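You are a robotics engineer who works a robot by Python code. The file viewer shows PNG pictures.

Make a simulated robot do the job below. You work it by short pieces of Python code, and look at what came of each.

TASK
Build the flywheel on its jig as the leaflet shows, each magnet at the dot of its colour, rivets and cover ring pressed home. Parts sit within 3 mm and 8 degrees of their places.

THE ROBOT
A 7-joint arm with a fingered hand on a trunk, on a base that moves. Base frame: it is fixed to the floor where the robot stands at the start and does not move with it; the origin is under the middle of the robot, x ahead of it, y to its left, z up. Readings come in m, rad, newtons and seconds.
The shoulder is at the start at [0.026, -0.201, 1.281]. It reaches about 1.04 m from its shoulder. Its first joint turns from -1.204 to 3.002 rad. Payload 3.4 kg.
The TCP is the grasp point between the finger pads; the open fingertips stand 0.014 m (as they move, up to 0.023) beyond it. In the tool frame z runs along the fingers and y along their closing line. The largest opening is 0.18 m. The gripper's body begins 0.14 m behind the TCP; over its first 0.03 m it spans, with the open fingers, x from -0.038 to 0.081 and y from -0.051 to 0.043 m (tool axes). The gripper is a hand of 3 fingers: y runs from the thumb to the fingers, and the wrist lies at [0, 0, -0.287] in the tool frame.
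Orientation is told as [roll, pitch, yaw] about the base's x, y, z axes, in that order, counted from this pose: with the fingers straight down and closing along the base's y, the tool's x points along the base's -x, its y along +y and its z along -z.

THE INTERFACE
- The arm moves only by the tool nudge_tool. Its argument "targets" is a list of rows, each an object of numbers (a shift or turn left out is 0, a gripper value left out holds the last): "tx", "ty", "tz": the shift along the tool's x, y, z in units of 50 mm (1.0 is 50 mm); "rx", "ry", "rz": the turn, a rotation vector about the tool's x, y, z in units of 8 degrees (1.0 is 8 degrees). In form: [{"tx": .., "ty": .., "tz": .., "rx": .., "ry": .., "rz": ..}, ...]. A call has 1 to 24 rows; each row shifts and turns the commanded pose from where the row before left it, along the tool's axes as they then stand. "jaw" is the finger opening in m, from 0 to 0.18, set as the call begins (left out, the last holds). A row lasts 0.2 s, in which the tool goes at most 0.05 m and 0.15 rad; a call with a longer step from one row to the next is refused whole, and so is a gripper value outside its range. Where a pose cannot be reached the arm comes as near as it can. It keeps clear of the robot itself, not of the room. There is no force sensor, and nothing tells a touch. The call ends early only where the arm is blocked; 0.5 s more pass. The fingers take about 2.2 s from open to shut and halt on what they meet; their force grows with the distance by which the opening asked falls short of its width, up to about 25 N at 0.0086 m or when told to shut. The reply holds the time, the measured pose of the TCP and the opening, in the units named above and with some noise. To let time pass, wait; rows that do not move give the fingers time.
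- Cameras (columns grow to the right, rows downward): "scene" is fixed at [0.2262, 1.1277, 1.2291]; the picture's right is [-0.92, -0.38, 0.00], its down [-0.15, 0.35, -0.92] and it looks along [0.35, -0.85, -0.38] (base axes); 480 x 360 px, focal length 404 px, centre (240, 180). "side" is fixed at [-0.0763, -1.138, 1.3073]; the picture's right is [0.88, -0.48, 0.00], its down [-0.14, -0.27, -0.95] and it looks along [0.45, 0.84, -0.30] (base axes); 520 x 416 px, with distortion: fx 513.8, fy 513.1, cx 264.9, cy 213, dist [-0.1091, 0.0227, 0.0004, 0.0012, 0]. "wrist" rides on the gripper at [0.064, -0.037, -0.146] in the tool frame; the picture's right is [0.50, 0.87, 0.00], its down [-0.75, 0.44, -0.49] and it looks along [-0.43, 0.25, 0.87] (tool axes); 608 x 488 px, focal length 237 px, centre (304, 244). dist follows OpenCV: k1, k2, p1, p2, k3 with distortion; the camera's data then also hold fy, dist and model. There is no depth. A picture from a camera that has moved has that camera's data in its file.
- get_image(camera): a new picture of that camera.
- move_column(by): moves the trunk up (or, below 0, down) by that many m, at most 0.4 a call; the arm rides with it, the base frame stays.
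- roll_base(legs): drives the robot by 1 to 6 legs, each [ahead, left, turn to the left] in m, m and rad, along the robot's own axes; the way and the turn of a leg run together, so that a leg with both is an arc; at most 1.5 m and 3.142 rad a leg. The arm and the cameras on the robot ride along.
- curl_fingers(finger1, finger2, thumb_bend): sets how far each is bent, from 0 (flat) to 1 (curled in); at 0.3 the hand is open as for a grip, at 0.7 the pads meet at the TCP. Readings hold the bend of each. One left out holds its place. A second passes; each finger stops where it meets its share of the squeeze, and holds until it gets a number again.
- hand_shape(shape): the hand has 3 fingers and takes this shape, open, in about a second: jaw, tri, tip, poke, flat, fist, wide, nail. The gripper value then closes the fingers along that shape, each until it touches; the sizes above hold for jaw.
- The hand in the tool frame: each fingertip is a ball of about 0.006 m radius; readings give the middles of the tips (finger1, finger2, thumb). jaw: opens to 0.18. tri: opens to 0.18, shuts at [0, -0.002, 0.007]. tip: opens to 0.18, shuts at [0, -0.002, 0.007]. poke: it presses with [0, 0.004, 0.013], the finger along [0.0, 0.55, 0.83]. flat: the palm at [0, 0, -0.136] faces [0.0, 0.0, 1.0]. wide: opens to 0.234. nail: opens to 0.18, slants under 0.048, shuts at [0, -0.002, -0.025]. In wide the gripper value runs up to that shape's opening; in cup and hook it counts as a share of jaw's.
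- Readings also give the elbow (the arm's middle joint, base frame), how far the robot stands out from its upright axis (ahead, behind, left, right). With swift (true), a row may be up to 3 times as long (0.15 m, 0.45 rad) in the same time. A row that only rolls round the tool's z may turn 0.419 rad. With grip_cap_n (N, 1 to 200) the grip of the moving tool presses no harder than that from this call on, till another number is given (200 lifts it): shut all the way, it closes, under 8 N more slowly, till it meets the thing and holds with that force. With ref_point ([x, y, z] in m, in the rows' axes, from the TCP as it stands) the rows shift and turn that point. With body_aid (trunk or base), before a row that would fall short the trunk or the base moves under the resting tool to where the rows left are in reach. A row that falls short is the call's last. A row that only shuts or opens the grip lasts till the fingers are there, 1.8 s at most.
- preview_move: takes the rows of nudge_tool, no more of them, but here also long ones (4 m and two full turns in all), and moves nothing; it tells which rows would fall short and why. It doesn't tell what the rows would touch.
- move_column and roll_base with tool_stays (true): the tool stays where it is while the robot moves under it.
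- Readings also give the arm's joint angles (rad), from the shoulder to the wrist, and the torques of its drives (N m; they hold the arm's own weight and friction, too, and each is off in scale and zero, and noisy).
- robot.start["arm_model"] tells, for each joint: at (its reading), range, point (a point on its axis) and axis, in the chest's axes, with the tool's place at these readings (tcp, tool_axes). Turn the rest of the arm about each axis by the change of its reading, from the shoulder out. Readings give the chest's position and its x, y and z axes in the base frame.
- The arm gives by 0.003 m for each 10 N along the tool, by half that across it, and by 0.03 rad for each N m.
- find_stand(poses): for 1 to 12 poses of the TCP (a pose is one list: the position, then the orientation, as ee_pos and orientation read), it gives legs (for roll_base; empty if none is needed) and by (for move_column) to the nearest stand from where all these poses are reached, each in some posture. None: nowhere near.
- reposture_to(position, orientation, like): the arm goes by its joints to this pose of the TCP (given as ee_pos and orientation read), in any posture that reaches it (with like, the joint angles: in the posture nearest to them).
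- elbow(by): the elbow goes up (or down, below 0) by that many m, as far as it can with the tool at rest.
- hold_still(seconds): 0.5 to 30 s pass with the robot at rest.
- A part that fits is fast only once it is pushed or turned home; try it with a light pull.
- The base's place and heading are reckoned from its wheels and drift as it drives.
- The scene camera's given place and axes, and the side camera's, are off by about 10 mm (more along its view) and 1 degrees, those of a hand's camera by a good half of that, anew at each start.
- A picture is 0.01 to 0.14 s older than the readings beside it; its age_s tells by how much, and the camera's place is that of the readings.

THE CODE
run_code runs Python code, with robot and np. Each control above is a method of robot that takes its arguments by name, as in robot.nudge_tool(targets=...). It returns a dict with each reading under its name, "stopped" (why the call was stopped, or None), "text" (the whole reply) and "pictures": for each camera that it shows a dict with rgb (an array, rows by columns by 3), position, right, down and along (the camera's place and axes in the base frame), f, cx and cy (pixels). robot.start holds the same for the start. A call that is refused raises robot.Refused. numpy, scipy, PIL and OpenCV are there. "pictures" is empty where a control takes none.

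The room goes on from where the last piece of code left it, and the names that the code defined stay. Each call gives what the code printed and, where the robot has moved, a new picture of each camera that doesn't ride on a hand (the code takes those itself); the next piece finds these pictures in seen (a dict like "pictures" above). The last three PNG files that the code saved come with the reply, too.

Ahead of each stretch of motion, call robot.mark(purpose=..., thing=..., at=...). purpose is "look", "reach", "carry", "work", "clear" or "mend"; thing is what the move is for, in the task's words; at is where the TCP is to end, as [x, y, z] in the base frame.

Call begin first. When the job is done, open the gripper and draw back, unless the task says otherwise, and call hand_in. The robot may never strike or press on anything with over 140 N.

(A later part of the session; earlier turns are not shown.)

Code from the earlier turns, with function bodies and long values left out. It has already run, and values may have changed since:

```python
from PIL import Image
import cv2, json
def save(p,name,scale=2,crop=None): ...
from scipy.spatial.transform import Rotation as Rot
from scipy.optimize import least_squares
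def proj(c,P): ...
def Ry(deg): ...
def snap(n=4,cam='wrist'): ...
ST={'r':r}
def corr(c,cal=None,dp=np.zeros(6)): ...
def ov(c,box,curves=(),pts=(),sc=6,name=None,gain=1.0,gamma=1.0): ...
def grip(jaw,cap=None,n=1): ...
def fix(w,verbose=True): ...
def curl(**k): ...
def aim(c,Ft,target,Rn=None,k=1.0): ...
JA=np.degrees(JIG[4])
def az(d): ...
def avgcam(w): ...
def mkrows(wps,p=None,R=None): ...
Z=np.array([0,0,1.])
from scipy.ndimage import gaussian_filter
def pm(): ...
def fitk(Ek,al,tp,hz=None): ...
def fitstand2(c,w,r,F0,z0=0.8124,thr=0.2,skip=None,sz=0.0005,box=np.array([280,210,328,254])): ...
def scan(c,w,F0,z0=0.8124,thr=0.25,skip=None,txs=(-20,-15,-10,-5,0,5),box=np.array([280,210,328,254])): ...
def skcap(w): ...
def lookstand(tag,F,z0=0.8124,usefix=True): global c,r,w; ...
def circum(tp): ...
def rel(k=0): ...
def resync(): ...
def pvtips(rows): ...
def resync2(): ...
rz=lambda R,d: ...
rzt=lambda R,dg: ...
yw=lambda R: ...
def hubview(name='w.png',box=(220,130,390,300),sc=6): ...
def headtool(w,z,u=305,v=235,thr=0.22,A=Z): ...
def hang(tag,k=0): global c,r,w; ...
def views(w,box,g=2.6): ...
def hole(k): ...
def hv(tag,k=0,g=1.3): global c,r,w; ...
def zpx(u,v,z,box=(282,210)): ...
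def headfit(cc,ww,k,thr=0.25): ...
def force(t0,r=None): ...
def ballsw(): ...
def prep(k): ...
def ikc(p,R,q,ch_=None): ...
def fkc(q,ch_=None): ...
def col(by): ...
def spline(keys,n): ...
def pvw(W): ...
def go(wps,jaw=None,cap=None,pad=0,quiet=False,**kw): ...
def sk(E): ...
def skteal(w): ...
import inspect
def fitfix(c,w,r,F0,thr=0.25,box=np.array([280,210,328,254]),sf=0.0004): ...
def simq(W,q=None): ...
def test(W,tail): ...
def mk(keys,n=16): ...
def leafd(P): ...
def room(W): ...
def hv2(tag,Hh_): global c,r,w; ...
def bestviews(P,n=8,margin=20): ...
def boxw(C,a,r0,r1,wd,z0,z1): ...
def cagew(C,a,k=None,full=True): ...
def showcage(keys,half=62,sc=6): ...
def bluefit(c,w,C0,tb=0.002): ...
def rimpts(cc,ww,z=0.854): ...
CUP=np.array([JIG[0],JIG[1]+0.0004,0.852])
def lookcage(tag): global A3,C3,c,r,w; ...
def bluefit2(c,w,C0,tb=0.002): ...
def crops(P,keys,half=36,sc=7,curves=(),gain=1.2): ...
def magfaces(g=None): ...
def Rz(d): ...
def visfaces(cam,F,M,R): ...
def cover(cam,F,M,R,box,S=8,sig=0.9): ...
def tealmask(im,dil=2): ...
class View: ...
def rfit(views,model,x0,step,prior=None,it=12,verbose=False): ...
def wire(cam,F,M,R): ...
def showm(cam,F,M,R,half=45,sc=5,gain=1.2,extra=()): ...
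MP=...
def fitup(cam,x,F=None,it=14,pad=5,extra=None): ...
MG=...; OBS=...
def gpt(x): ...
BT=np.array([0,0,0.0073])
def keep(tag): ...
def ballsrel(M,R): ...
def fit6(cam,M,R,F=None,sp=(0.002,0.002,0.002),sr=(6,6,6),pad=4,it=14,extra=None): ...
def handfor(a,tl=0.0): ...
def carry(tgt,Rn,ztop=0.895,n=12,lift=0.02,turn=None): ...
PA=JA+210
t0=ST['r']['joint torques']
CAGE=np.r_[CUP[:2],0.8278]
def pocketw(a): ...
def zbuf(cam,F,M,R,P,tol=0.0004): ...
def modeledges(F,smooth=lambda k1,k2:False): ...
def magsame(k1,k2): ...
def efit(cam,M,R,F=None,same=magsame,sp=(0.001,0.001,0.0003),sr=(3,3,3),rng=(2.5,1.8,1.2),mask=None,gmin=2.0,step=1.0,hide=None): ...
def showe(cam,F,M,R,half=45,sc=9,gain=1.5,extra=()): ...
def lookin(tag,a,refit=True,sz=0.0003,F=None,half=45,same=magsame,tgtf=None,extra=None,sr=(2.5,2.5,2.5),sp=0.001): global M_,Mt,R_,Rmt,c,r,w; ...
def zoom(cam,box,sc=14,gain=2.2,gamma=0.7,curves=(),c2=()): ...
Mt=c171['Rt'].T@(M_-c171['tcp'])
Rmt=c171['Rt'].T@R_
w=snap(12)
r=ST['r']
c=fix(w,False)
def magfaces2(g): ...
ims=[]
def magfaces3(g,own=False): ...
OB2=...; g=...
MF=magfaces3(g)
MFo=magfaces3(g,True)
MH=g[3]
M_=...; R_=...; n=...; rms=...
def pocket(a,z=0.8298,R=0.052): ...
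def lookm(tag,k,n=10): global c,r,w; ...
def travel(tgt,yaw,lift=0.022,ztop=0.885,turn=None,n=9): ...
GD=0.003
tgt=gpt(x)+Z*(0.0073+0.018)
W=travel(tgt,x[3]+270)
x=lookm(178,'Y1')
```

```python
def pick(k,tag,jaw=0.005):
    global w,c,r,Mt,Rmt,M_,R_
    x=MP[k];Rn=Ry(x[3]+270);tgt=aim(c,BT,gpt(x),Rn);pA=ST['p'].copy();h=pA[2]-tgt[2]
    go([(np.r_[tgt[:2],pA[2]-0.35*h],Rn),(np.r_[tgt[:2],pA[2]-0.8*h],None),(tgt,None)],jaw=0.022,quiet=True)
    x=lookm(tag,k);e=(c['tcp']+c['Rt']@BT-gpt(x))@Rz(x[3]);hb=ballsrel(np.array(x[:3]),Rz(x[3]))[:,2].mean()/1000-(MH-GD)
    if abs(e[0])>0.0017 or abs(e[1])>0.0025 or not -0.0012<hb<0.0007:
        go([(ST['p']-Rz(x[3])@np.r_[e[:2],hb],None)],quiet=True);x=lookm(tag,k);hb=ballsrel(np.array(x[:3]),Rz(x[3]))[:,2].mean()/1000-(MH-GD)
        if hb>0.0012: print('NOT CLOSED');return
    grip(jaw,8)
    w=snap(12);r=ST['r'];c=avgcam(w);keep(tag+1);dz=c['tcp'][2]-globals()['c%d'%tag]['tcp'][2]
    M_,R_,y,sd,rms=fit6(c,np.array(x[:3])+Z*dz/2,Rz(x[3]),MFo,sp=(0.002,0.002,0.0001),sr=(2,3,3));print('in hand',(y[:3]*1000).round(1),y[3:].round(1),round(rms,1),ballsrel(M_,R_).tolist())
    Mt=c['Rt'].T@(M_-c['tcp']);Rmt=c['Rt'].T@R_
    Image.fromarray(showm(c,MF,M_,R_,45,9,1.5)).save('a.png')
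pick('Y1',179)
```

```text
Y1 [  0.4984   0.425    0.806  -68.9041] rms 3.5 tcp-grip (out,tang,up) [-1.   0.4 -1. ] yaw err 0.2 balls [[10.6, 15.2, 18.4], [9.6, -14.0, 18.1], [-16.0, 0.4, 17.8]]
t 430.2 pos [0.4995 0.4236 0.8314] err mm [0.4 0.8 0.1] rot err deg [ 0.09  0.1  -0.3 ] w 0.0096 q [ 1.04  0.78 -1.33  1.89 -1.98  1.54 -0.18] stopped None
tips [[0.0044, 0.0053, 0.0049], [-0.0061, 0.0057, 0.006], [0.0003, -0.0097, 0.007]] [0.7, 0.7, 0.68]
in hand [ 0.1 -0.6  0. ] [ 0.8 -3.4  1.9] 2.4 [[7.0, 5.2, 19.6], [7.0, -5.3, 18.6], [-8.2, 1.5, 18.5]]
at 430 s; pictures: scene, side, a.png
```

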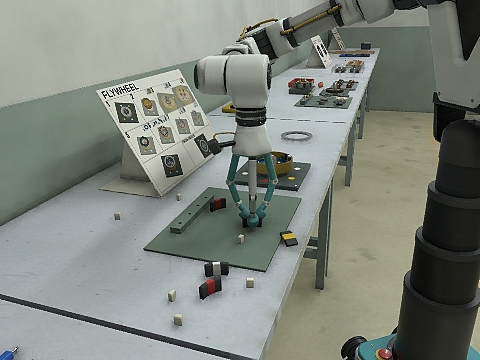

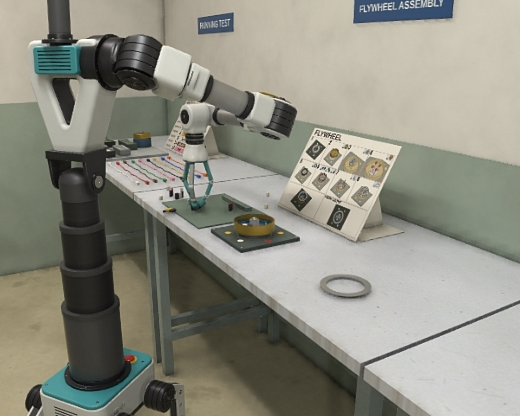

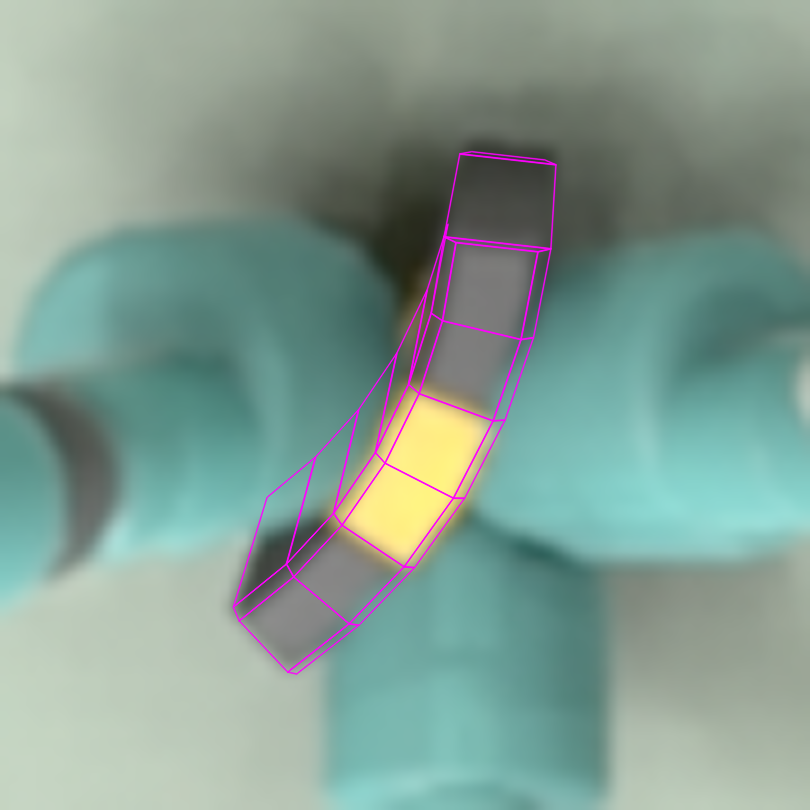

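```python
def pocketw(a):
    A=np.linspace(-24.1,24.1,14);L=[np.array([CAGE+az(a+t)*R+Z*z for t in A]) for R,z in ((0.0465,0.009),(0.0552,0.0242))]
    for s in (-30,30): L+=boxw(CAGE,a+s,0.0465,0.054,0.0103,0.002,0.009)[:1]
    return L
def hover(a,thing,tag,turn=None,tl=3.0):
    global t0,PA
    PA=a;Rn=handfor(a,tl)@(c['Rt'].T@ST['R']);tgt=aim(c,Mt,pocket(a,0.856,0.0505),Rn);W=carry(tgt,Rn,turn=turn);print(len(mkrows(W)[0]),'rows, yaw %.0f'%yw(Rn))
    robot.mark(purpose='carry',thing=thing,at=list(tgt-Z*0.018))
    go(W);t0=ST['r']['joint torques'];return lookin(tag,a)
hover(JA-30,'yellow magnet',181)
```

```text
17 rows, yaw 241
t 434.1 pos [0.6046 0.0894 0.8806] err mm [ 2.6  0.1 -0.7] rot err deg [ 0.16 -0.04  0.11] w 0.0082 q [ 0.95  1.75 -1.35  2.07 -1.68  1.17 -1.59] stopped None
refit [-0.   0.4  0. ] [-0.1 -4.6 -2.1] sd [0.9 0.6 0.4] rms 0.36 17
foot (out,tang,up) [ 1.1  1.9 25.6] turn (roll,out-lean,yaw) [ 0.2 -7.6 -1.8] balls over rim [22.6 21.3 21.2] F(o,t,z) [0. 0. 0.] [[0.0046, 0.004, 0.0054], [-0.0061, 0.0039, 0.0068], [-0.0002, -0.0112, 0.007]]
at 434 s; pictures: scene, side, a.png
```

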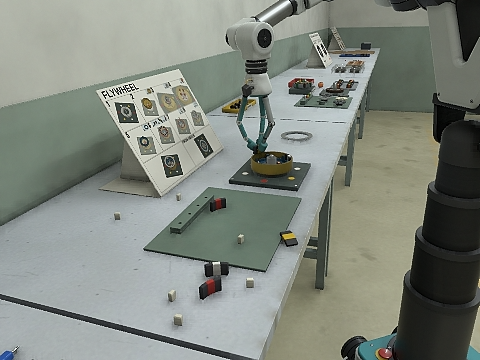

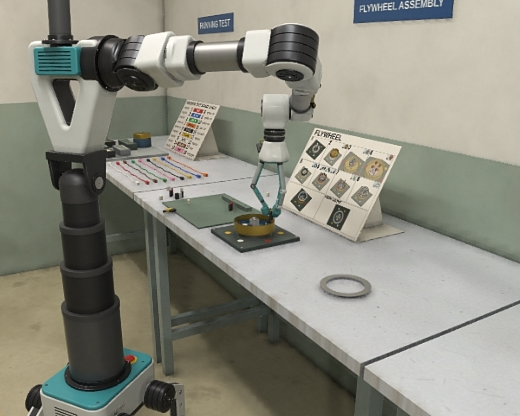

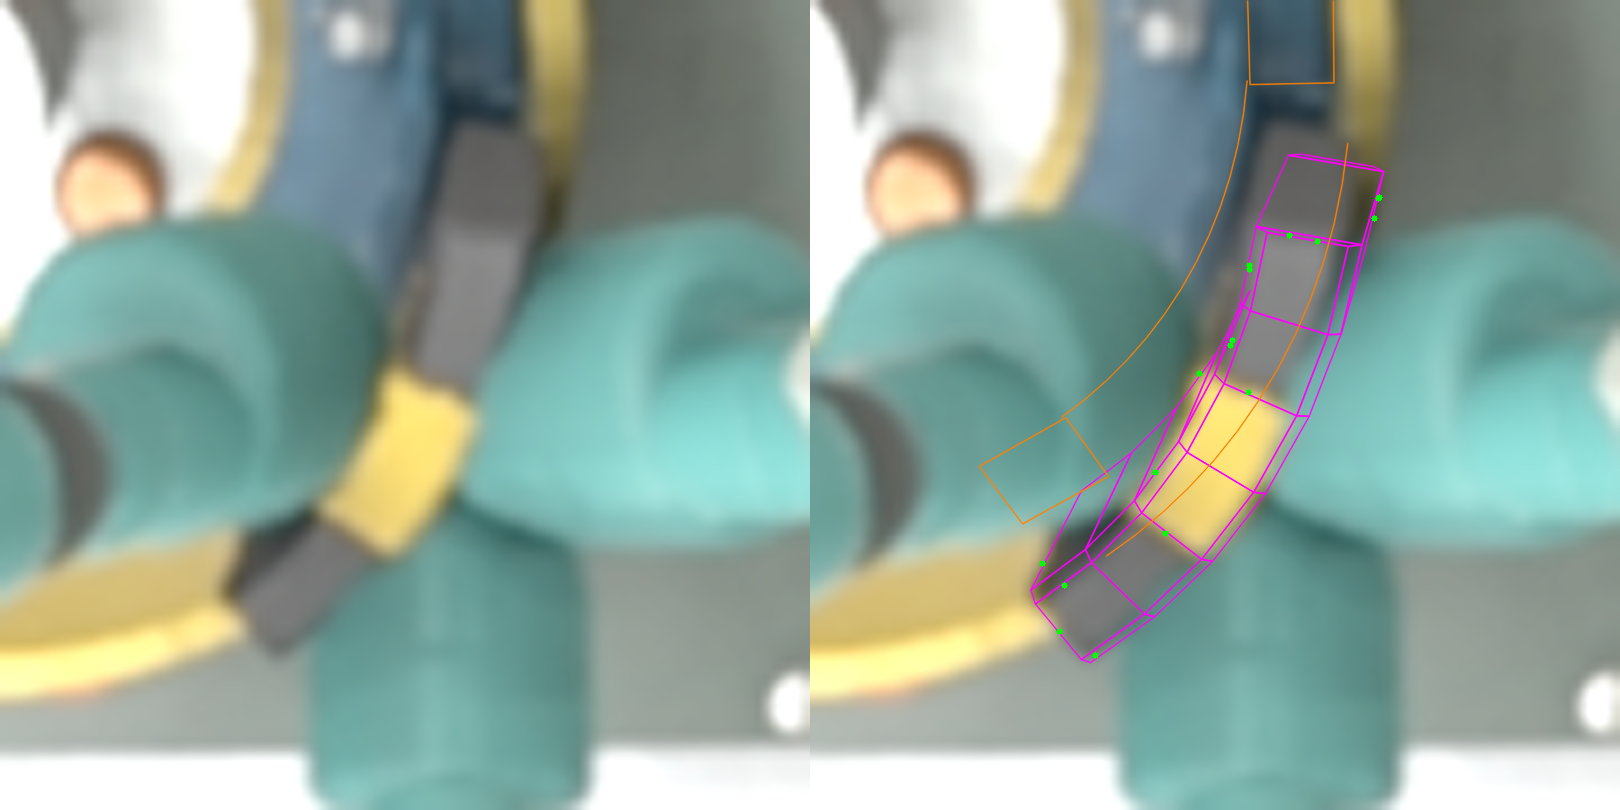

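```python
def tealmask(im,dil=2):
    s=gaussian_filter(np.asarray(im,np.float32),(0.6,0.6,0));m=((s[...,1]-s[...,0])>0.2*s[...,1]+3)&((s[...,2]-s[...,0])>0.12*s[...,1]+2)&((s[...,2]-s[...,1])<0.08*s[...,1])
    m=cv2.morphologyEx(m.astype(np.uint8),cv2.MORPH_OPEN,np.ones((3,3),np.uint8))
    return cv2.dilate(m,np.ones((2*dil+1,2*dil+1),np.uint8))>0
def mfit(cam,M,R,F=None,same=magsame,sz=0.0003,sp=0.0012,sr=(4,4,3),top_=None,starts=((0,0),(3,0),(-3,0),(0,3),(0,-3),(3,3),(3,-3))):
    F=MF if F is None else F;top_=np.array([0,0,MH-GD]) if top_ is None else top_;res=[]
    for ro,le in starts:
        R1=R@Rot.from_rotvec(np.radians([ro,le,0])).as_matrix();M1=M+R@top_-R1@top_
        M2,R2,y,sd,rms,n=efit(cam,M1,R1,F,same,sp=(sp,sp,sz),sr=sr,rng=(2.2,1.5,1.0))
        d=np.degrees(Rot.from_matrix(R.T@R2).as_rotvec());res.append((n*(1-min(rms,0.6)/0.7)-0.03*d@d,M2,R2,rms,n,efit.pts,d))
    res.sort(key=lambda t:-t[0]);print(' | '.join('%.1f:%s'%(t[0],t[6].round(1)) for t in res[:4]));efit.pts=res[0][5];return res[0][1:5]
def lookin(tag,a,refit=True,F=None,half=45,same=magsame,tgtf=None,extra=None,new=True,**k):
    global w,c,r,Mt,Rmt,M_,R_,TIP0
    if new: w=snap(12);r=ST['r'];c=fix(w,False);keep(tag)
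    F=MF if F is None else F;tp=np.array(r['fingertips']);cen=(tp[0]+tp[1])/4+tp[2]/2
    M_=c['tcp']+c['Rt']@(Mt+cen-TIP0);R_=c['Rt']@Rmt
    if refit:
        M_,R_,rms,n=mfit(c,M_,R_,F,same,**k);print('rms %.2f'%rms,n)
        Mt=c['Rt'].T@(M_-c['tcp']);Rmt=c['Rt'].T@R_;TIP0=cen
    e=(M_-(pocket(a) if tgtf is None else tgtf))@Rz(a);rv=np.degrees(Rot.from_matrix(Rz(a).T@R_).as_rotvec())
    print('foot (out,tang,up)',(e*1000).round(1),'turn (roll,out-lean,yaw)',rv.round(1),'balls over rim',((ballsw()[:,2]-0.852)*1000).round(1),'F(o,t,z)',(force(t0)@Rz(a)).round(1),r['fingertips'])
    Image.fromarray(showe(c,F,M_,R_,half,extra=pocketw(a) if extra is None else extra)).save('a.png');return e,rv
def tipcen(r): tp=np.array(r['fingertips']);return (tp[0]+tp[1])/4+tp[2]/2
x=MP['Y1'];M_,R_,y,sd,rms=fit6(c180,np.array(x[:3]),Rz(x[3]),MFo,sp=(0.002,0.002,0.0001),sr=(2,3,3));Mt=c180['Rt'].T@(M_-c180['tcp']);Rmt=c180['Rt'].T@R_;TIP0=tipcen(r180)
lookin(181,PA,new=False)
```

```text
10.5:[ 0.   0.2 -0.6] | 10.4:[-0.3 -1.  -0.5] | 10.3:[ 0.1 -0.2 -0.6] | 10.2:[ 0.3 -0.  -0.5]
rms 0.27 17
foot (out,tang,up) [-0.7  1.9 25.1] turn (roll,out-lean,yaw) [ 0.  -3.3  0. ] balls over rim [22.6 21.3 21.2] F(o,t,z) [0. 0. 0.] [[0.0046, 0.004, 0.0054], [-0.0061, 0.0039, 0.0068], [-0.0002, -0.0112, 0.007]]
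at 434 s; pictures: a.png
```

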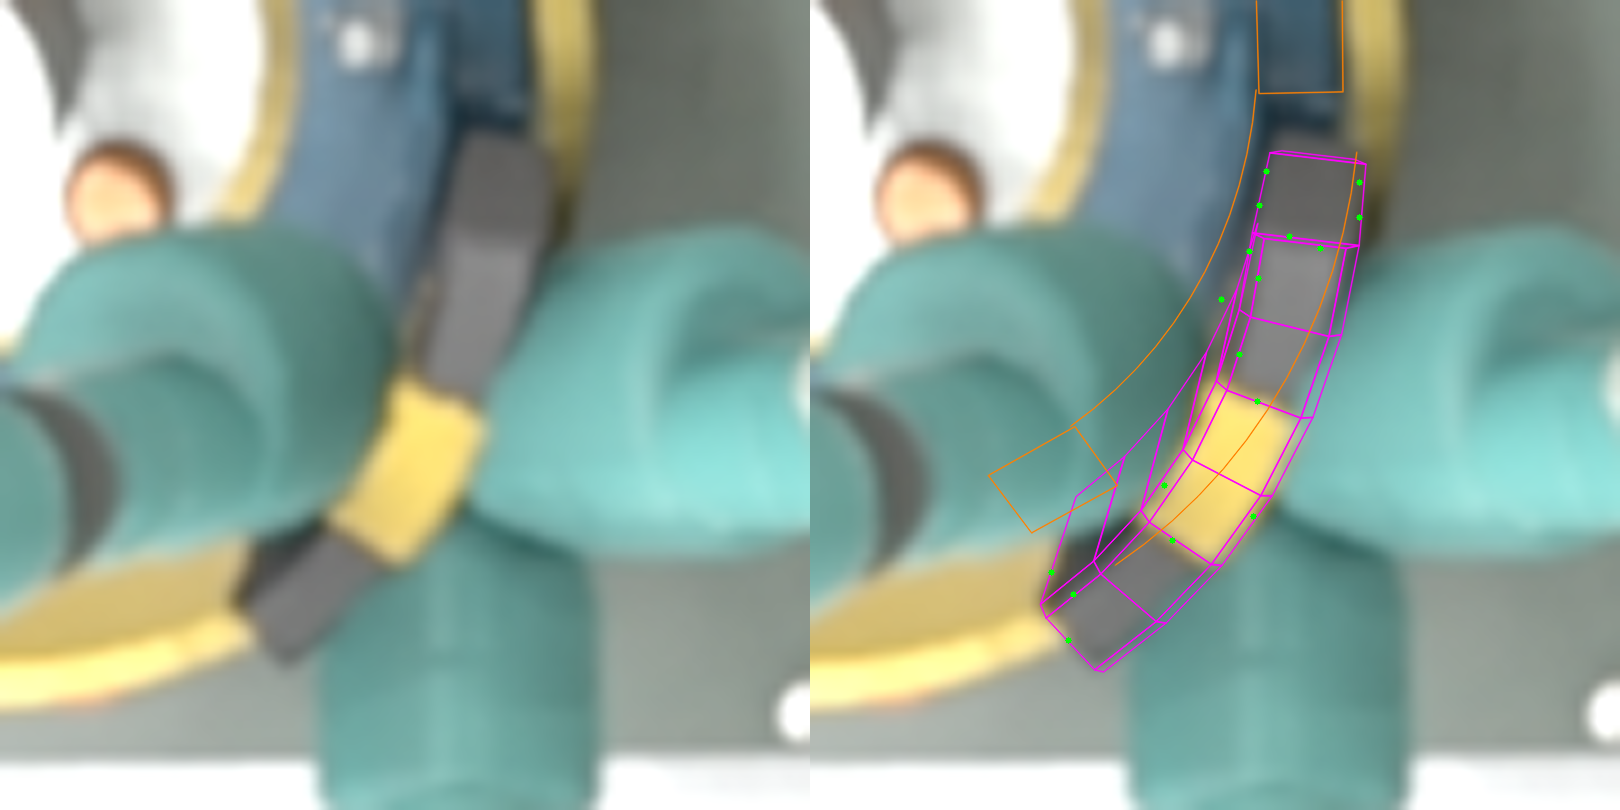

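```python
tm=tealmask(c['rgb'],1);b=(270,175,345,260)
im=ov(c,b,sc=9,gain=1.5,gamma=0.7);mm=cv2.resize(tm[b[1]:b[3],b[0]:b[2]].astype(np.uint8),None,fx=9,fy=9,interpolation=cv2.INTER_NEAREST)>0;im[mm]=(im[mm]*0.5+[127,0,0]).astype(np.uint8);Image.fromarray(im).save('a.png')
print(c['rgb'][187:200,309].round(0).tolist())
```

```text
[[24.0, 36.0, 44.0], [27.0, 38.0, 45.0], [28.0, 39.0, 45.0], [20.0, 30.0, 36.0], [12.0, 20.0, 25.0], [17.0, 22.0, 26.0], [29.0, 32.0, 33.0], [39.0, 40.0, 39.0], [42.0, 42.0, 41.0], [43.0, 42.0, 41.0], [43.0, 42.0, 41.0], [43.0, 43.0, 42.0], [44.0, 44.0, 42.0]]
at 434 s; pictures: a.png
```

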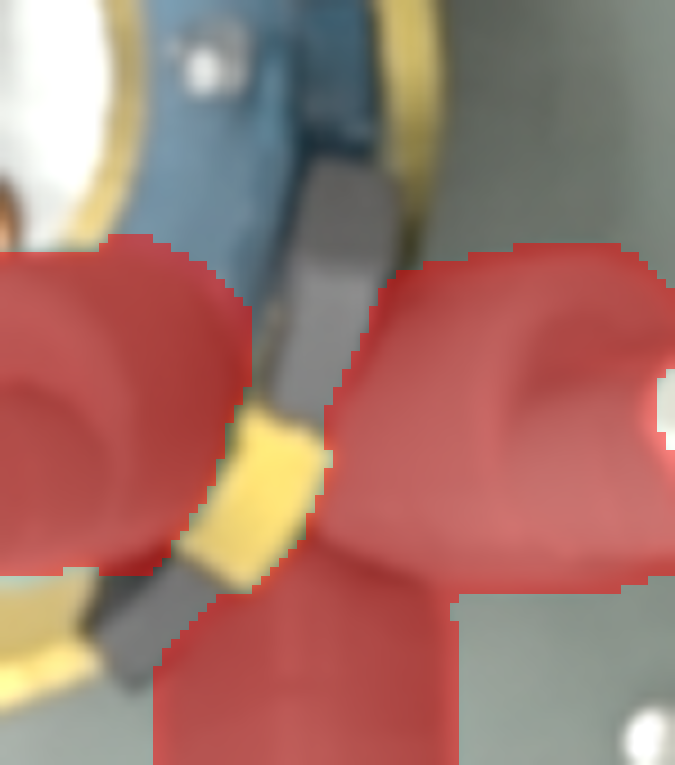

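```python
cc=corr(w178)
# a long straight edge: jig plate against the white bench
def esf(cam,p0,p1):
    p0,p1=np.array(p0,float),np.array(p1,float);t=(p1-p0)/np.linalg.norm(p1-p0);n=np.array([-t[1],t[0]]);yy,xx=np.mgrid[0:488,0:608];P=np.stack([xx+0.5,yy+0.5],-1)-p0;s=P@t;d=P@n;m=(s>0)&(s<np.linalg.norm(p1-p0))&(abs(d)<6);g=cam['rgb'][...,1][m];s=s[m];d=d[m]
    from scipy.special import erf
    for gam in (0.5,1,1.5,2.2):
        f=lambda x:((x[0]**gam+(x[1]**gam-x[0]**gam)*0.5*(1+erf((d-x[2]-x[3]*s)/x[4]/1.414))).clip(1e-3)**(1/gam)-g)
        q=least_squares(f,[g[d<-4].mean(),g[d>4].mean(),0,0,1]);print(gam,q.x.round(2),np.sqrt(np.mean(q.fun**2)).round(2))
esf(w174,(338,226),(364,212));print()
esf(w168,(371,301),(410,279));print()
esf(w168,(112,108),(116,138))
```

```text
0.5 [ 96.94 128.53  71.28  -3.13   2.35] 10.55
1 [ 96.94 128.54  71.33  -3.13   2.35] 10.55
1.5 [ 96.94 128.55  71.37  -3.13   2.35] 10.55
2.2 [ 96.94 128.56  71.42  -3.12   2.35] 10.55

code307:7: RuntimeWarning: invalid value encountered in scalar power
  f=lambda x:((x[0]**gam+(x[1]**gam-x[0]**gam)*0.5*(1+erf((d-x[2]-x[3]*s)/x[4]/1.414))).clip(1e-3)**(1/gam)-g)
0.5 [130.1   61.16  -2.96  -0.02   0.67] 19.52
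1 [130.33  61.15  -3.03  -0.02   0.68] 19.51
1.5 [130.57  61.15  -3.11  -0.02   0.68] 19.5
2.2 [130.9   61.14  -3.22  -0.02   0.68] 19.49

0.5 [ 70.06 214.99   0.78   0.01   0.82] 4.49
1 [ 70.12 215.08   0.91   0.01   0.81] 4.44
1.5 [ 70.18 215.16   1.03   0.01   0.79] 4.4
2.2 [ 70.26 215.26   1.19   0.01   0.77] 4.36
at 434 s; pictures: none, as the robot has not moved
```

```python
src=inspect.getsource(efit).replace("im=np.sqrt(np.asarray(cam['rgb'],np.float32)+4)*14","im=np.asarray(cam['rgb'],np.float32)").replace("g=np.sqrt((np.gradient(pr,0.1,axis=1)**2).mean(0))","g=np.sqrt((np.gradient(pr,0.1,axis=1)**2).mean(0))*7/np.sqrt(pr.mean()+4)")
exec(src)
for cc,x in ((c178,None),(c179,MP['Y1'])):
    x=fitup(cc,MP['Y1'],MFo)[0];M0,R0_,y,sd,rms,n=efit(cc,np.array(x[:3]),Rz(x[3]),sp=(0.002,0.002,0.0002));print((y[:3]*1000).round(1),y[3:].round(1),sd[3:].round(1),rms,n)
lookin(181,PA,new=False)
```

```text
[0.  0.2 0. ] [ 1.8  0.8 -0.2] [0.7 0.4 0.3] 0.3323886927015313 37
[-0.1  0.3  0.1] [1.9 1.4 0.3] [0.6 0.4 0.3] 0.38214952928581275 36
12.5:[ 0.2 -0.1 -0.1] | 11.7:[ 0.1  0.3 -0.2] | 11.6:[ 0.7  0.9 -0.2] | 11.1:[ 0.3  0.4 -0.2]
rms 0.24 19
foot (out,tang,up) [-0.7  1.8 25. ] turn (roll,out-lean,yaw) [ 0.2 -3.4 -0.1] balls over rim [22.6 21.3 21.2] F(o,t,z) [0. 0. 0.] [[0.0046, 0.004, 0.0054], [-0.0061, 0.0039, 0.0068], [-0.0002, -0.0112, 0.007]]
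at 434 s; pictures: a.png
```

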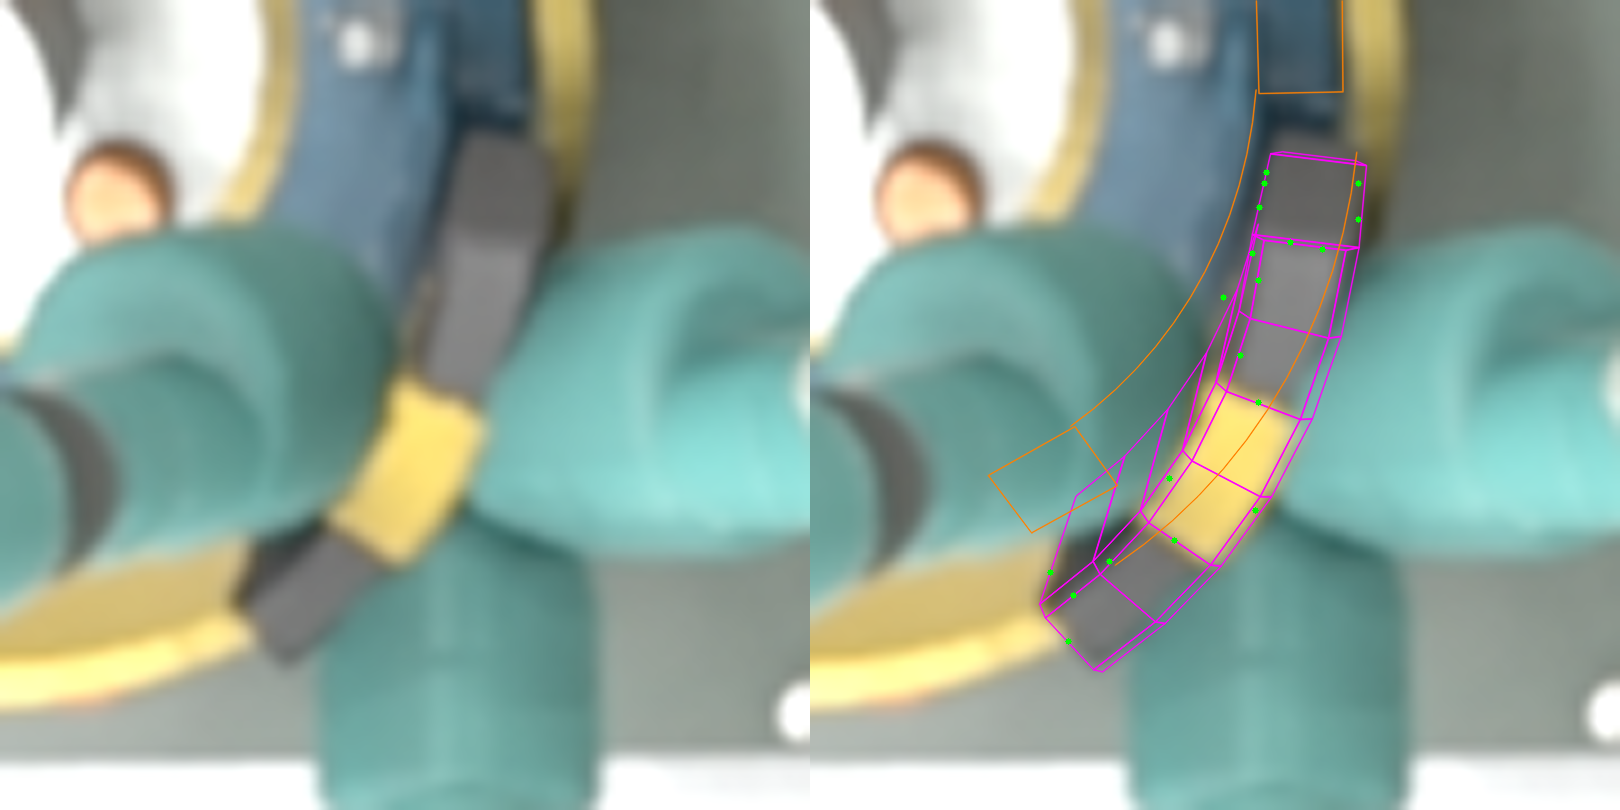

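```python
b=(276,186,326,258)
Image.fromarray(np.hstack([zoom(cc,b,14,1.8) for cc in (c180,c181)])).save('a.png')
for cc in (c180,c181): print([round(float(v)) for v in cc['rgb'][188:212,309,0]])
```

```text
[62, 55, 50, 48, 48, 45, 35, 23, 19, 21, 23, 24, 26, 27, 28, 29, 31, 36, 44, 56, 60, 60, 60, 60]
[27, 28, 20, 12, 17, 29, 39, 42, 43, 43, 43, 44, 45, 45, 44, 47, 53, 60, 70, 73, 72, 71, 70, 68]
at 434 s; pictures: a.png
```

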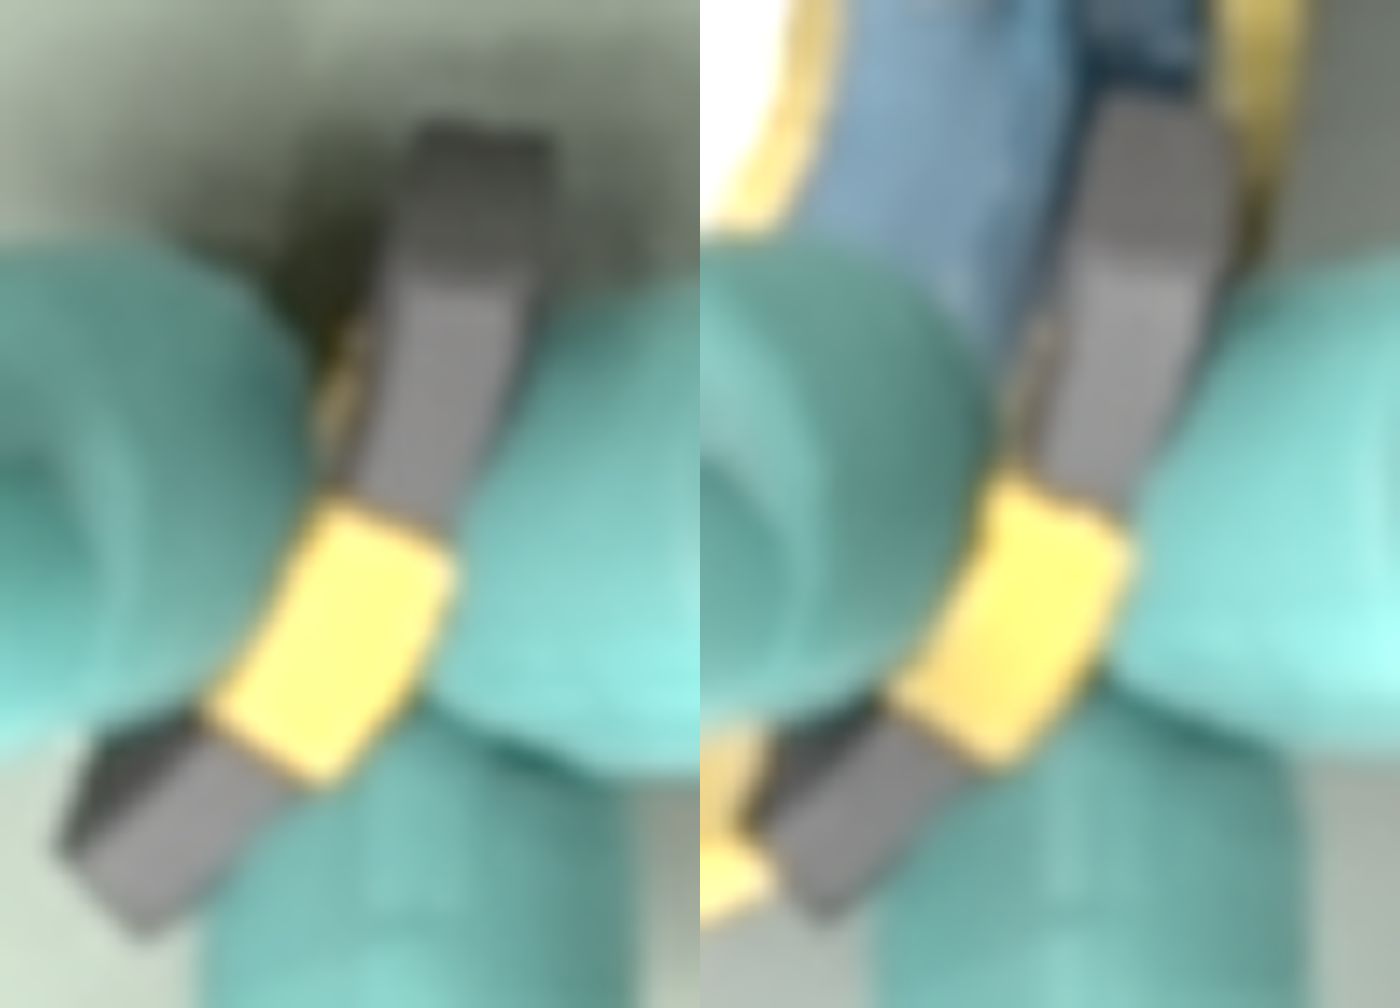

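```python
def magfaces3(g,own=False):
    F=magfaces2(g)
    if own:
        F=[(p,((20+(k-6)//2+(6 if p[:,2].mean()>0.01 else 0)) if k<18 else 40+(k-18)+(2 if p[:,2].mean()>0.01 else 0)) if (6<=k<20 and np.ptp(p[:,2])<0.005) else k) for p,k in F]
    return F
OB3=OB2+[('Y1',c178,fitup(c178,MP['Y1'],MFo)[0]),('Y1',c179,MP['Y1'])]
for g0 in ([0.0466,0.0545,23.3,0.0219,7.85,0.0009,0.0009],):
    g=np.array(g0);OBx=[(k,cc,fitup(cc,x,magfaces3(g,True),it=5)[0]) for k,cc,x in OB3]
    for rep in range(2):
        Vs=[View(cc,magfaces3(g,True),np.array(x[:3]),Rz(x[3])) for k,cc,x in OBx]
        g,sd,rms=rfit(Vs,lambda g:[(magfaces3(g,True),np.array(x[:3]),Rz(x[3])) for k,cc,x in OBx],g,[0.0003,0.0003,0.3,0.0004,0.4,0.0002,0.0002],it=6,prior=lambda g:np.array([(g[1]-0.0545)/0.00002]))
        OBx=[(k,cc,fitup(cc,x,magfaces3(g,True),it=5)[0]) for k,cc,x in OBx];print(g.round(5).tolist(),rms)
F_=magfaces3(g);ims=[]
for k,cc,x in OBx:
    M0,R0_,y,sd,rms,n=efit(cc,np.array(x[:3]),Rz(x[3]),F_,sp=(0.002,0.002,0.0002));print((y[:3]*1000).round(1),y[3:].round(1),sd[3:].round(1),round(rms,2),n)
for i in (1,4,9): k,cc,x=OBx[i];ims.append(showm(cc,F_,np.array(x[:3]),Rz(x[3]),45,8,1.8))
Image.fromarray(np.hstack(ims)).save('a.png')
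```

```text
[0.04661, 0.05447, 22.91659, 0.02205, 7.8402, 0.00087, 0.00037] 3.676793608520523
[0.04661, 0.05447, 22.91659, 0.02205, 7.8402, 0.00087, 0.00037] 3.641266824860626
[0.  0.1 0.2] [ 0.1 -1.7 -0. ] [0.4 0.2 0.2] 0.4 73
[-0.2 -0.1 -0.1] [-0.2  1.3 -0.5] [0.4 0.3 0.2] 0.45 57
[0.2 0.1 0.2] [ 0.4  0.6 -0.8] [0.6 0.3 0.2] 0.41 58
[-0.1 -0.   0.3] [ 0.9 -0.3  0.4] [0.4 0.2 0.2] 0.42 70
[-0.7 -0.1  0.3] [-0.2  2.2  1.4] [0.3 0.3 0.3] 0.4 74
[-0.3 -0.5 -0. ] [-0.4  0.3  0.5] [0.8 0.5 0.3] 0.36 40
[0.2 0.2 0.1] [0.7 1.5 0.1] [0.7 0.4 0.3] 0.35 39
[-0.   0.7  0.1] [1.9 1.1 0.8] [0.6 0.5 0.3] 0.43 45
[0.  0.4 0.1] [ 1.7  0.8 -0. ] [0.7 0.4 0.3] 0.35 40
[-0.2  0.5  0.1] [1.7 1.5 0.3] [0.6 0.4 0.3] 0.39 37
at 434 s; pictures: none, as the robot has not moved
```

```python
MG3=g;MF=magfaces3(g);MFo=magfaces3(g,True);MH=g[3]
def lower(a,tag,tl=3.0,out=0.0003,tang=-0.0004,up=0.009,roll=0.0):
    Rn=Rz(a)@Rot.from_rotvec([np.radians(roll),-np.radians(tl),0]).as_matrix()@Rmt.T@(c['Rt'].T@ST['R']);o=az(a);t=az(a+90)*tang
    t1=aim(c,Mt,pocket(a,0.853)-o*0.0014+t,Rn);t2=aim(c,Mt,pocket(a,0.846)-o*0.001+t,Rn);t3=aim(c,Mt,pocket(a,0.8298+up)+o*out+t,Rn)
    go([(t1,Rn),(t2,None),(t3,None)],quiet=True);e,rv=lookin(tag,a,refit=False)
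    b=(292,180,332,228);Image.fromarray(np.hstack([zoom(c,b,14,2.6),zoom(c,b,14,2.6,curves=wire(c,MF,M_,R_),c2=pocketw(a))])).save('b.png');return e,rv
lower(PA,182,tang=-0.0006)
```

```text
foot (out,tang,up) [-0.9 -1.4  9.4] turn (roll,out-lean,yaw) [-0.3 -3.1 -0.1] balls over rim [6.9 5.7 5.6] F(o,t,z) [0.4 0.1 0.2] [[0.0046, 0.004, 0.0054], [-0.0061, 0.0039, 0.0068], [-0.0002, -0.0112, 0.007]]
at 436 s; pictures: scene, side, a.png, b.png
```

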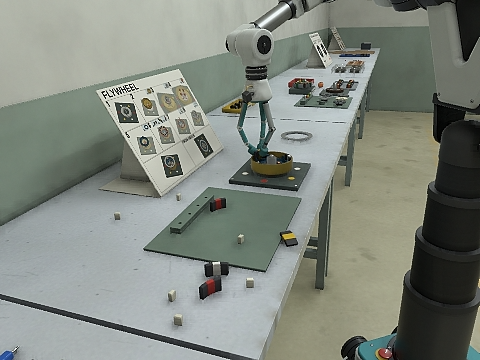

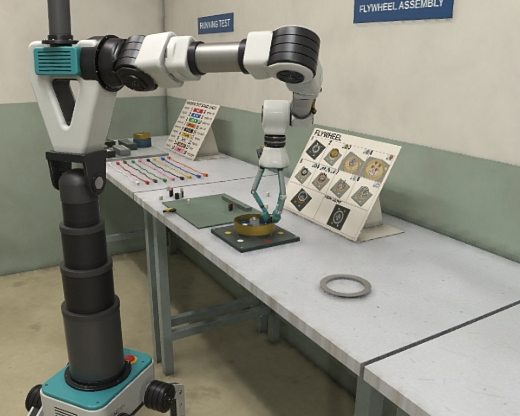

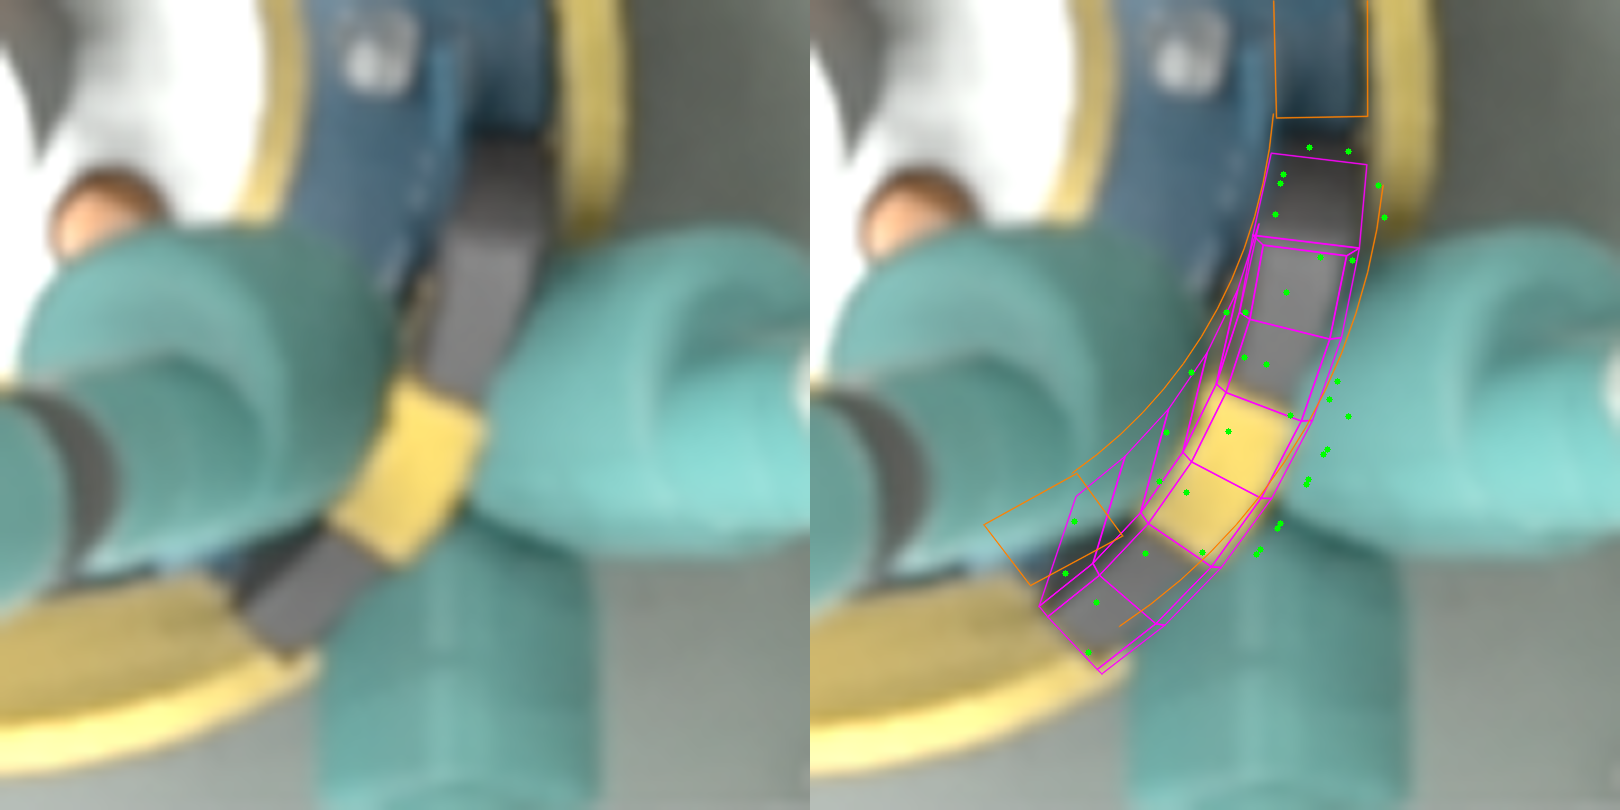

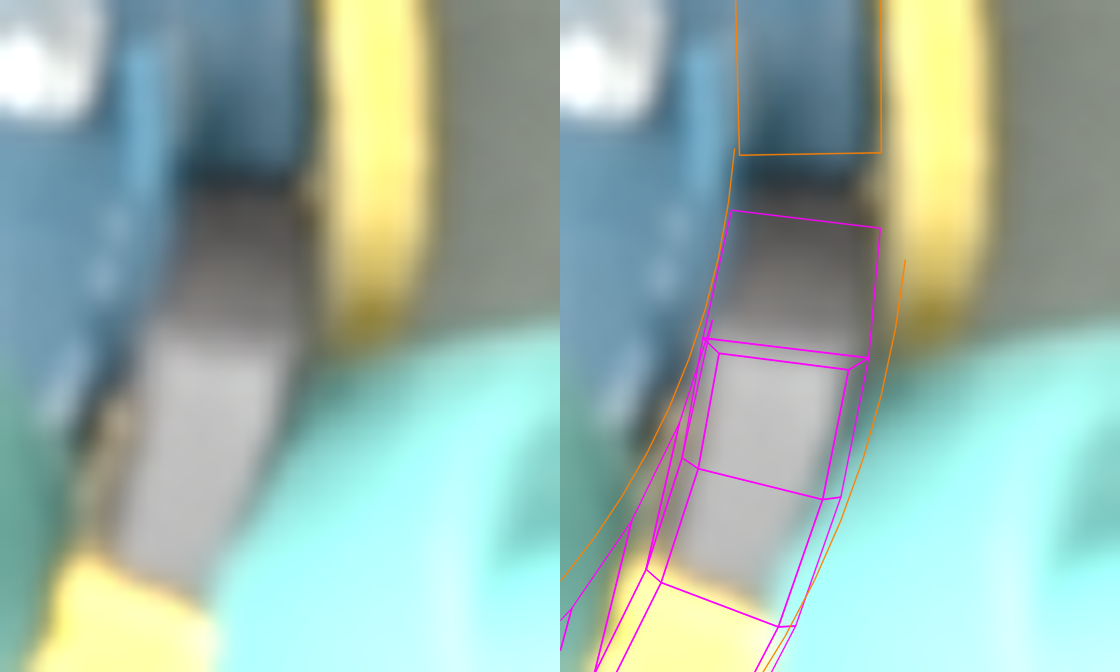

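```python
go([(ST['p']+az(PA)*0.0009-az(PA+90)*0.0002-Z*0.0003,None)],quiet=True)
lookin(183,PA,refit=False);b=(292,180,332,228);A_=zoom(c,b,14,2.6)
def drop(thing,tag):
    global w,c,r
    robot.mark(purpose='clear',thing=thing,at=list(ST['p']))
    curl(thumb_bend=0.65)
    w=snap(12);r=ST['r'];c=fix(w,False);keep(tag)
    bx=(264,170,350,260);Image.fromarray(np.hstack([zoom(c,bx,9,1.5),zoom(c,bx,9,1.5,curves=wire(c,MF,pocket(PA),Rz(PA)))])).save('a.png')
drop('yellow magnet',184)
Image.fromarray(np.hstack([A_,zoom(c,b,14,2.6)])).save('b.png')
```

```text
foot (out,tang,up) [-0.9 -1.2  9.2] turn (roll,out-lean,yaw) [-0.2 -3.1 -0.1] balls over rim [6.8 5.6 5.5] F(o,t,z) [-0.  -0.4  2.7] [[0.0046, 0.004, 0.0054], [-0.0061, 0.0039, 0.0068], [-0.0002, -0.0112, 0.007]]
t 437.4 pos [0.603  0.0864 0.8635] err mm [ 0.3  0.3 -1.6] rot err deg [ 0.01 -0.08 -0.18] w 0.004 q [ 0.92  1.73 -1.37  2.04 -1.69  1.14 -1.59] stopped None
tips [[0.0046, 0.0009, 0.0047], [-0.0061, -0.0003, 0.0052], [0.0001, -0.0172, 0.0083]] [0.71, 0.71, 0.66]
at 437 s; pictures: scene, side, a.png, b.png
```

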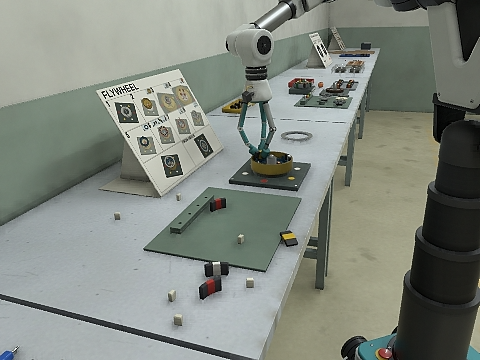

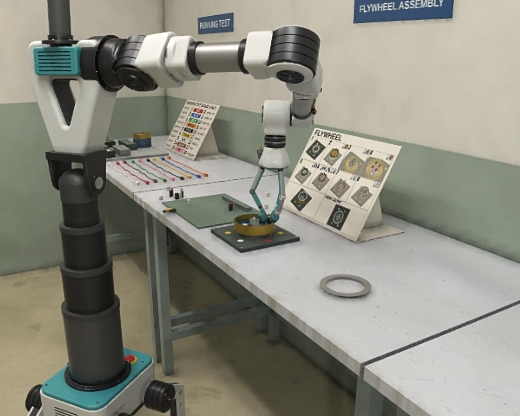

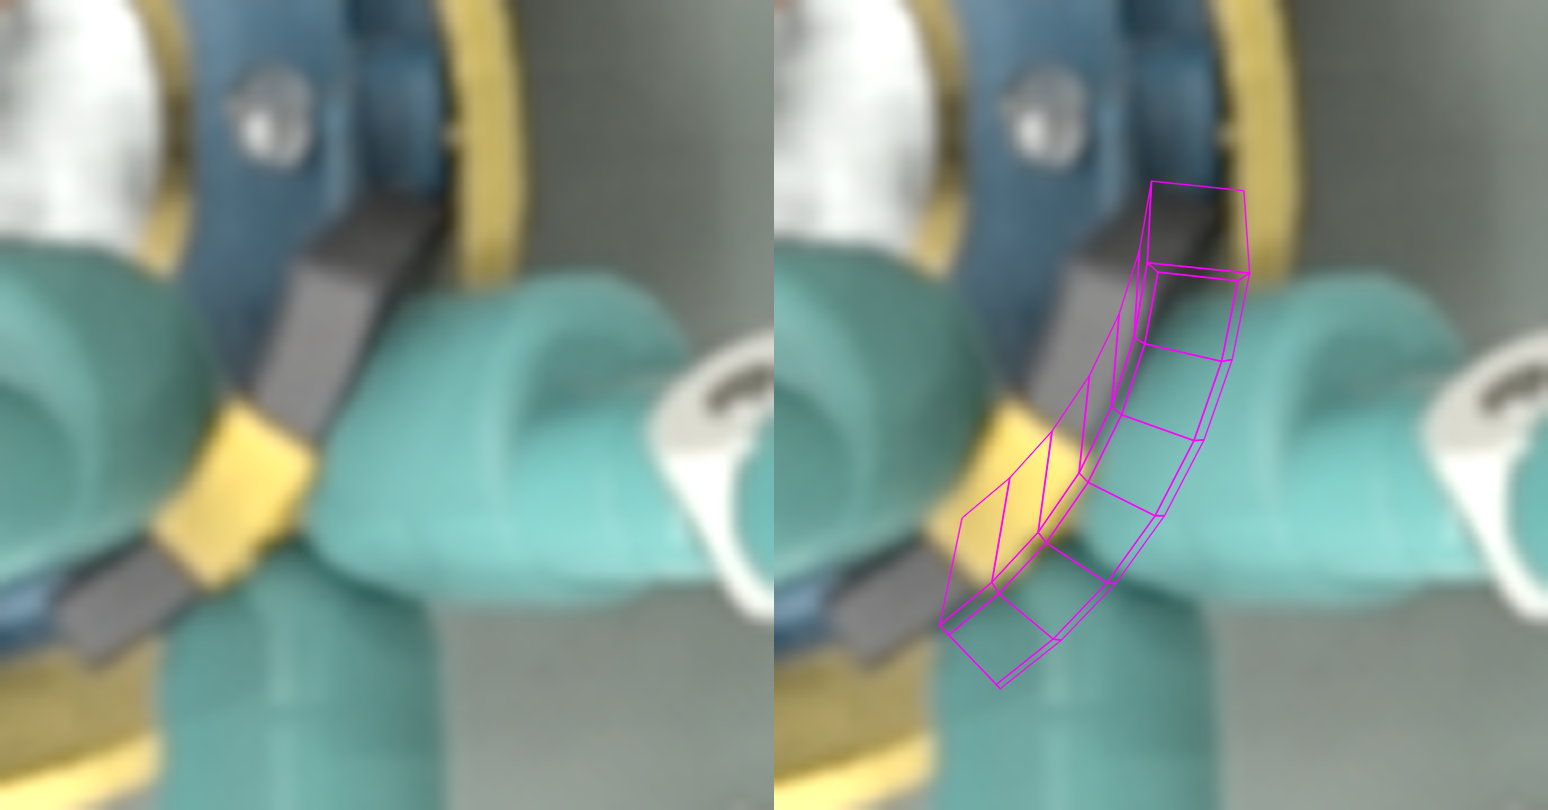

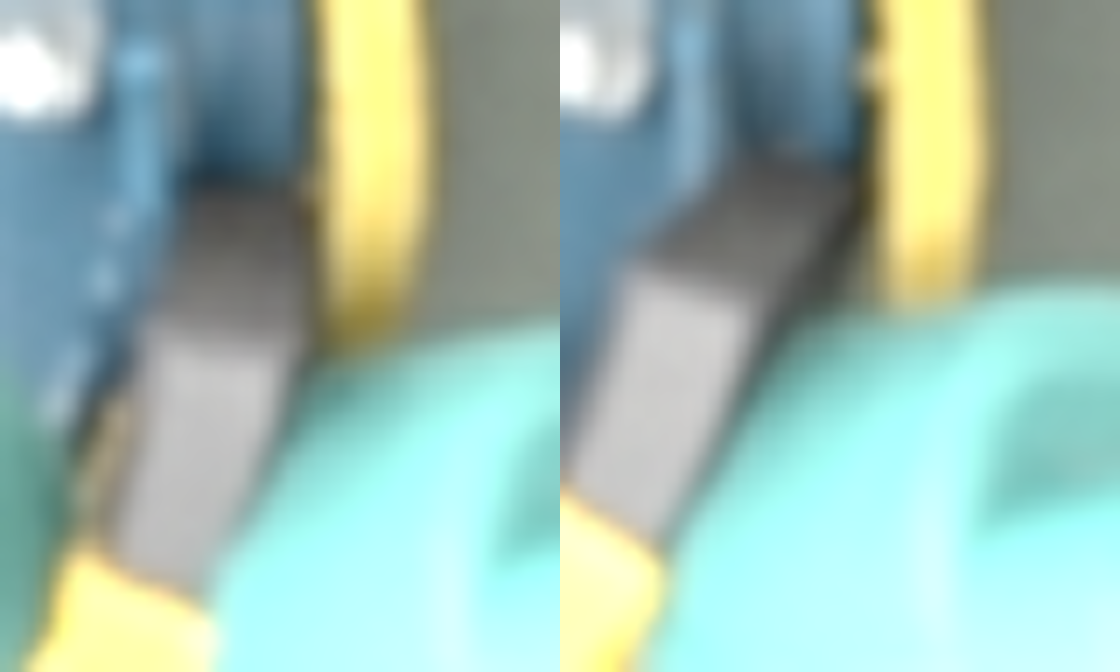

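```python
Rg=Rz(PA)@Rot.from_rotvec(np.radians([0,-24,0])).as_matrix()
for z0 in (0.836,0.839):
    Mg=pocket(PA,z0,0.050)
    M_,R_,y,sd,rms,n=efit(c,Mg,Rg,sp=(0.003,0.002,0.002),sr=(5,8,4),rng=(5,4,3,2,1.2));print((y[:3]*1000).round(1),y[3:].round(1),sd[3:].round(1),rms,n)
    print(((M_-pocket(PA))@Rz(PA)*1000).round(1),np.degrees(Rot.from_matrix(Rz(PA).T@R_).as_rotvec()).round(1),ballsrel(M_,R_).tolist())
Image.fromarray(showe(c,MF,M_,R_,extra=pocketw(PA))).save('a.png')
TT=ballsw();print(((TT-pocket(PA))@Rz(PA)*1000).round(1))
```

```text
[2.7 2.2 6.5] [ 5.3  9.2 -8. ] [0.7 0.7 0.5] 0.4154992307832296 23
[-3.7  3.1 12.5] [  6.9 -14.7  -6.8] [[9.7, 3.4, 14.0], [9.6, -7.3, 15.2], [-8.1, -2.9, 16.1]]
[1.8 2.6 4.7] [ 5.2  9.3 -7.8] [0.7 0.7 0.4] 0.40333385766760427 24
[-3.8  3.5 13.5] [  6.7 -14.6  -6.6] [[9.6, 2.9, 13.1], [9.4, -7.9, 14.3], [-8.3, -3.4, 15.1]]
[[  2.3   3.8  28.8]
 [  0.8  -6.9  28.5]
 [-16.   -0.3  25.5]]
at 437 s; pictures: a.png
```

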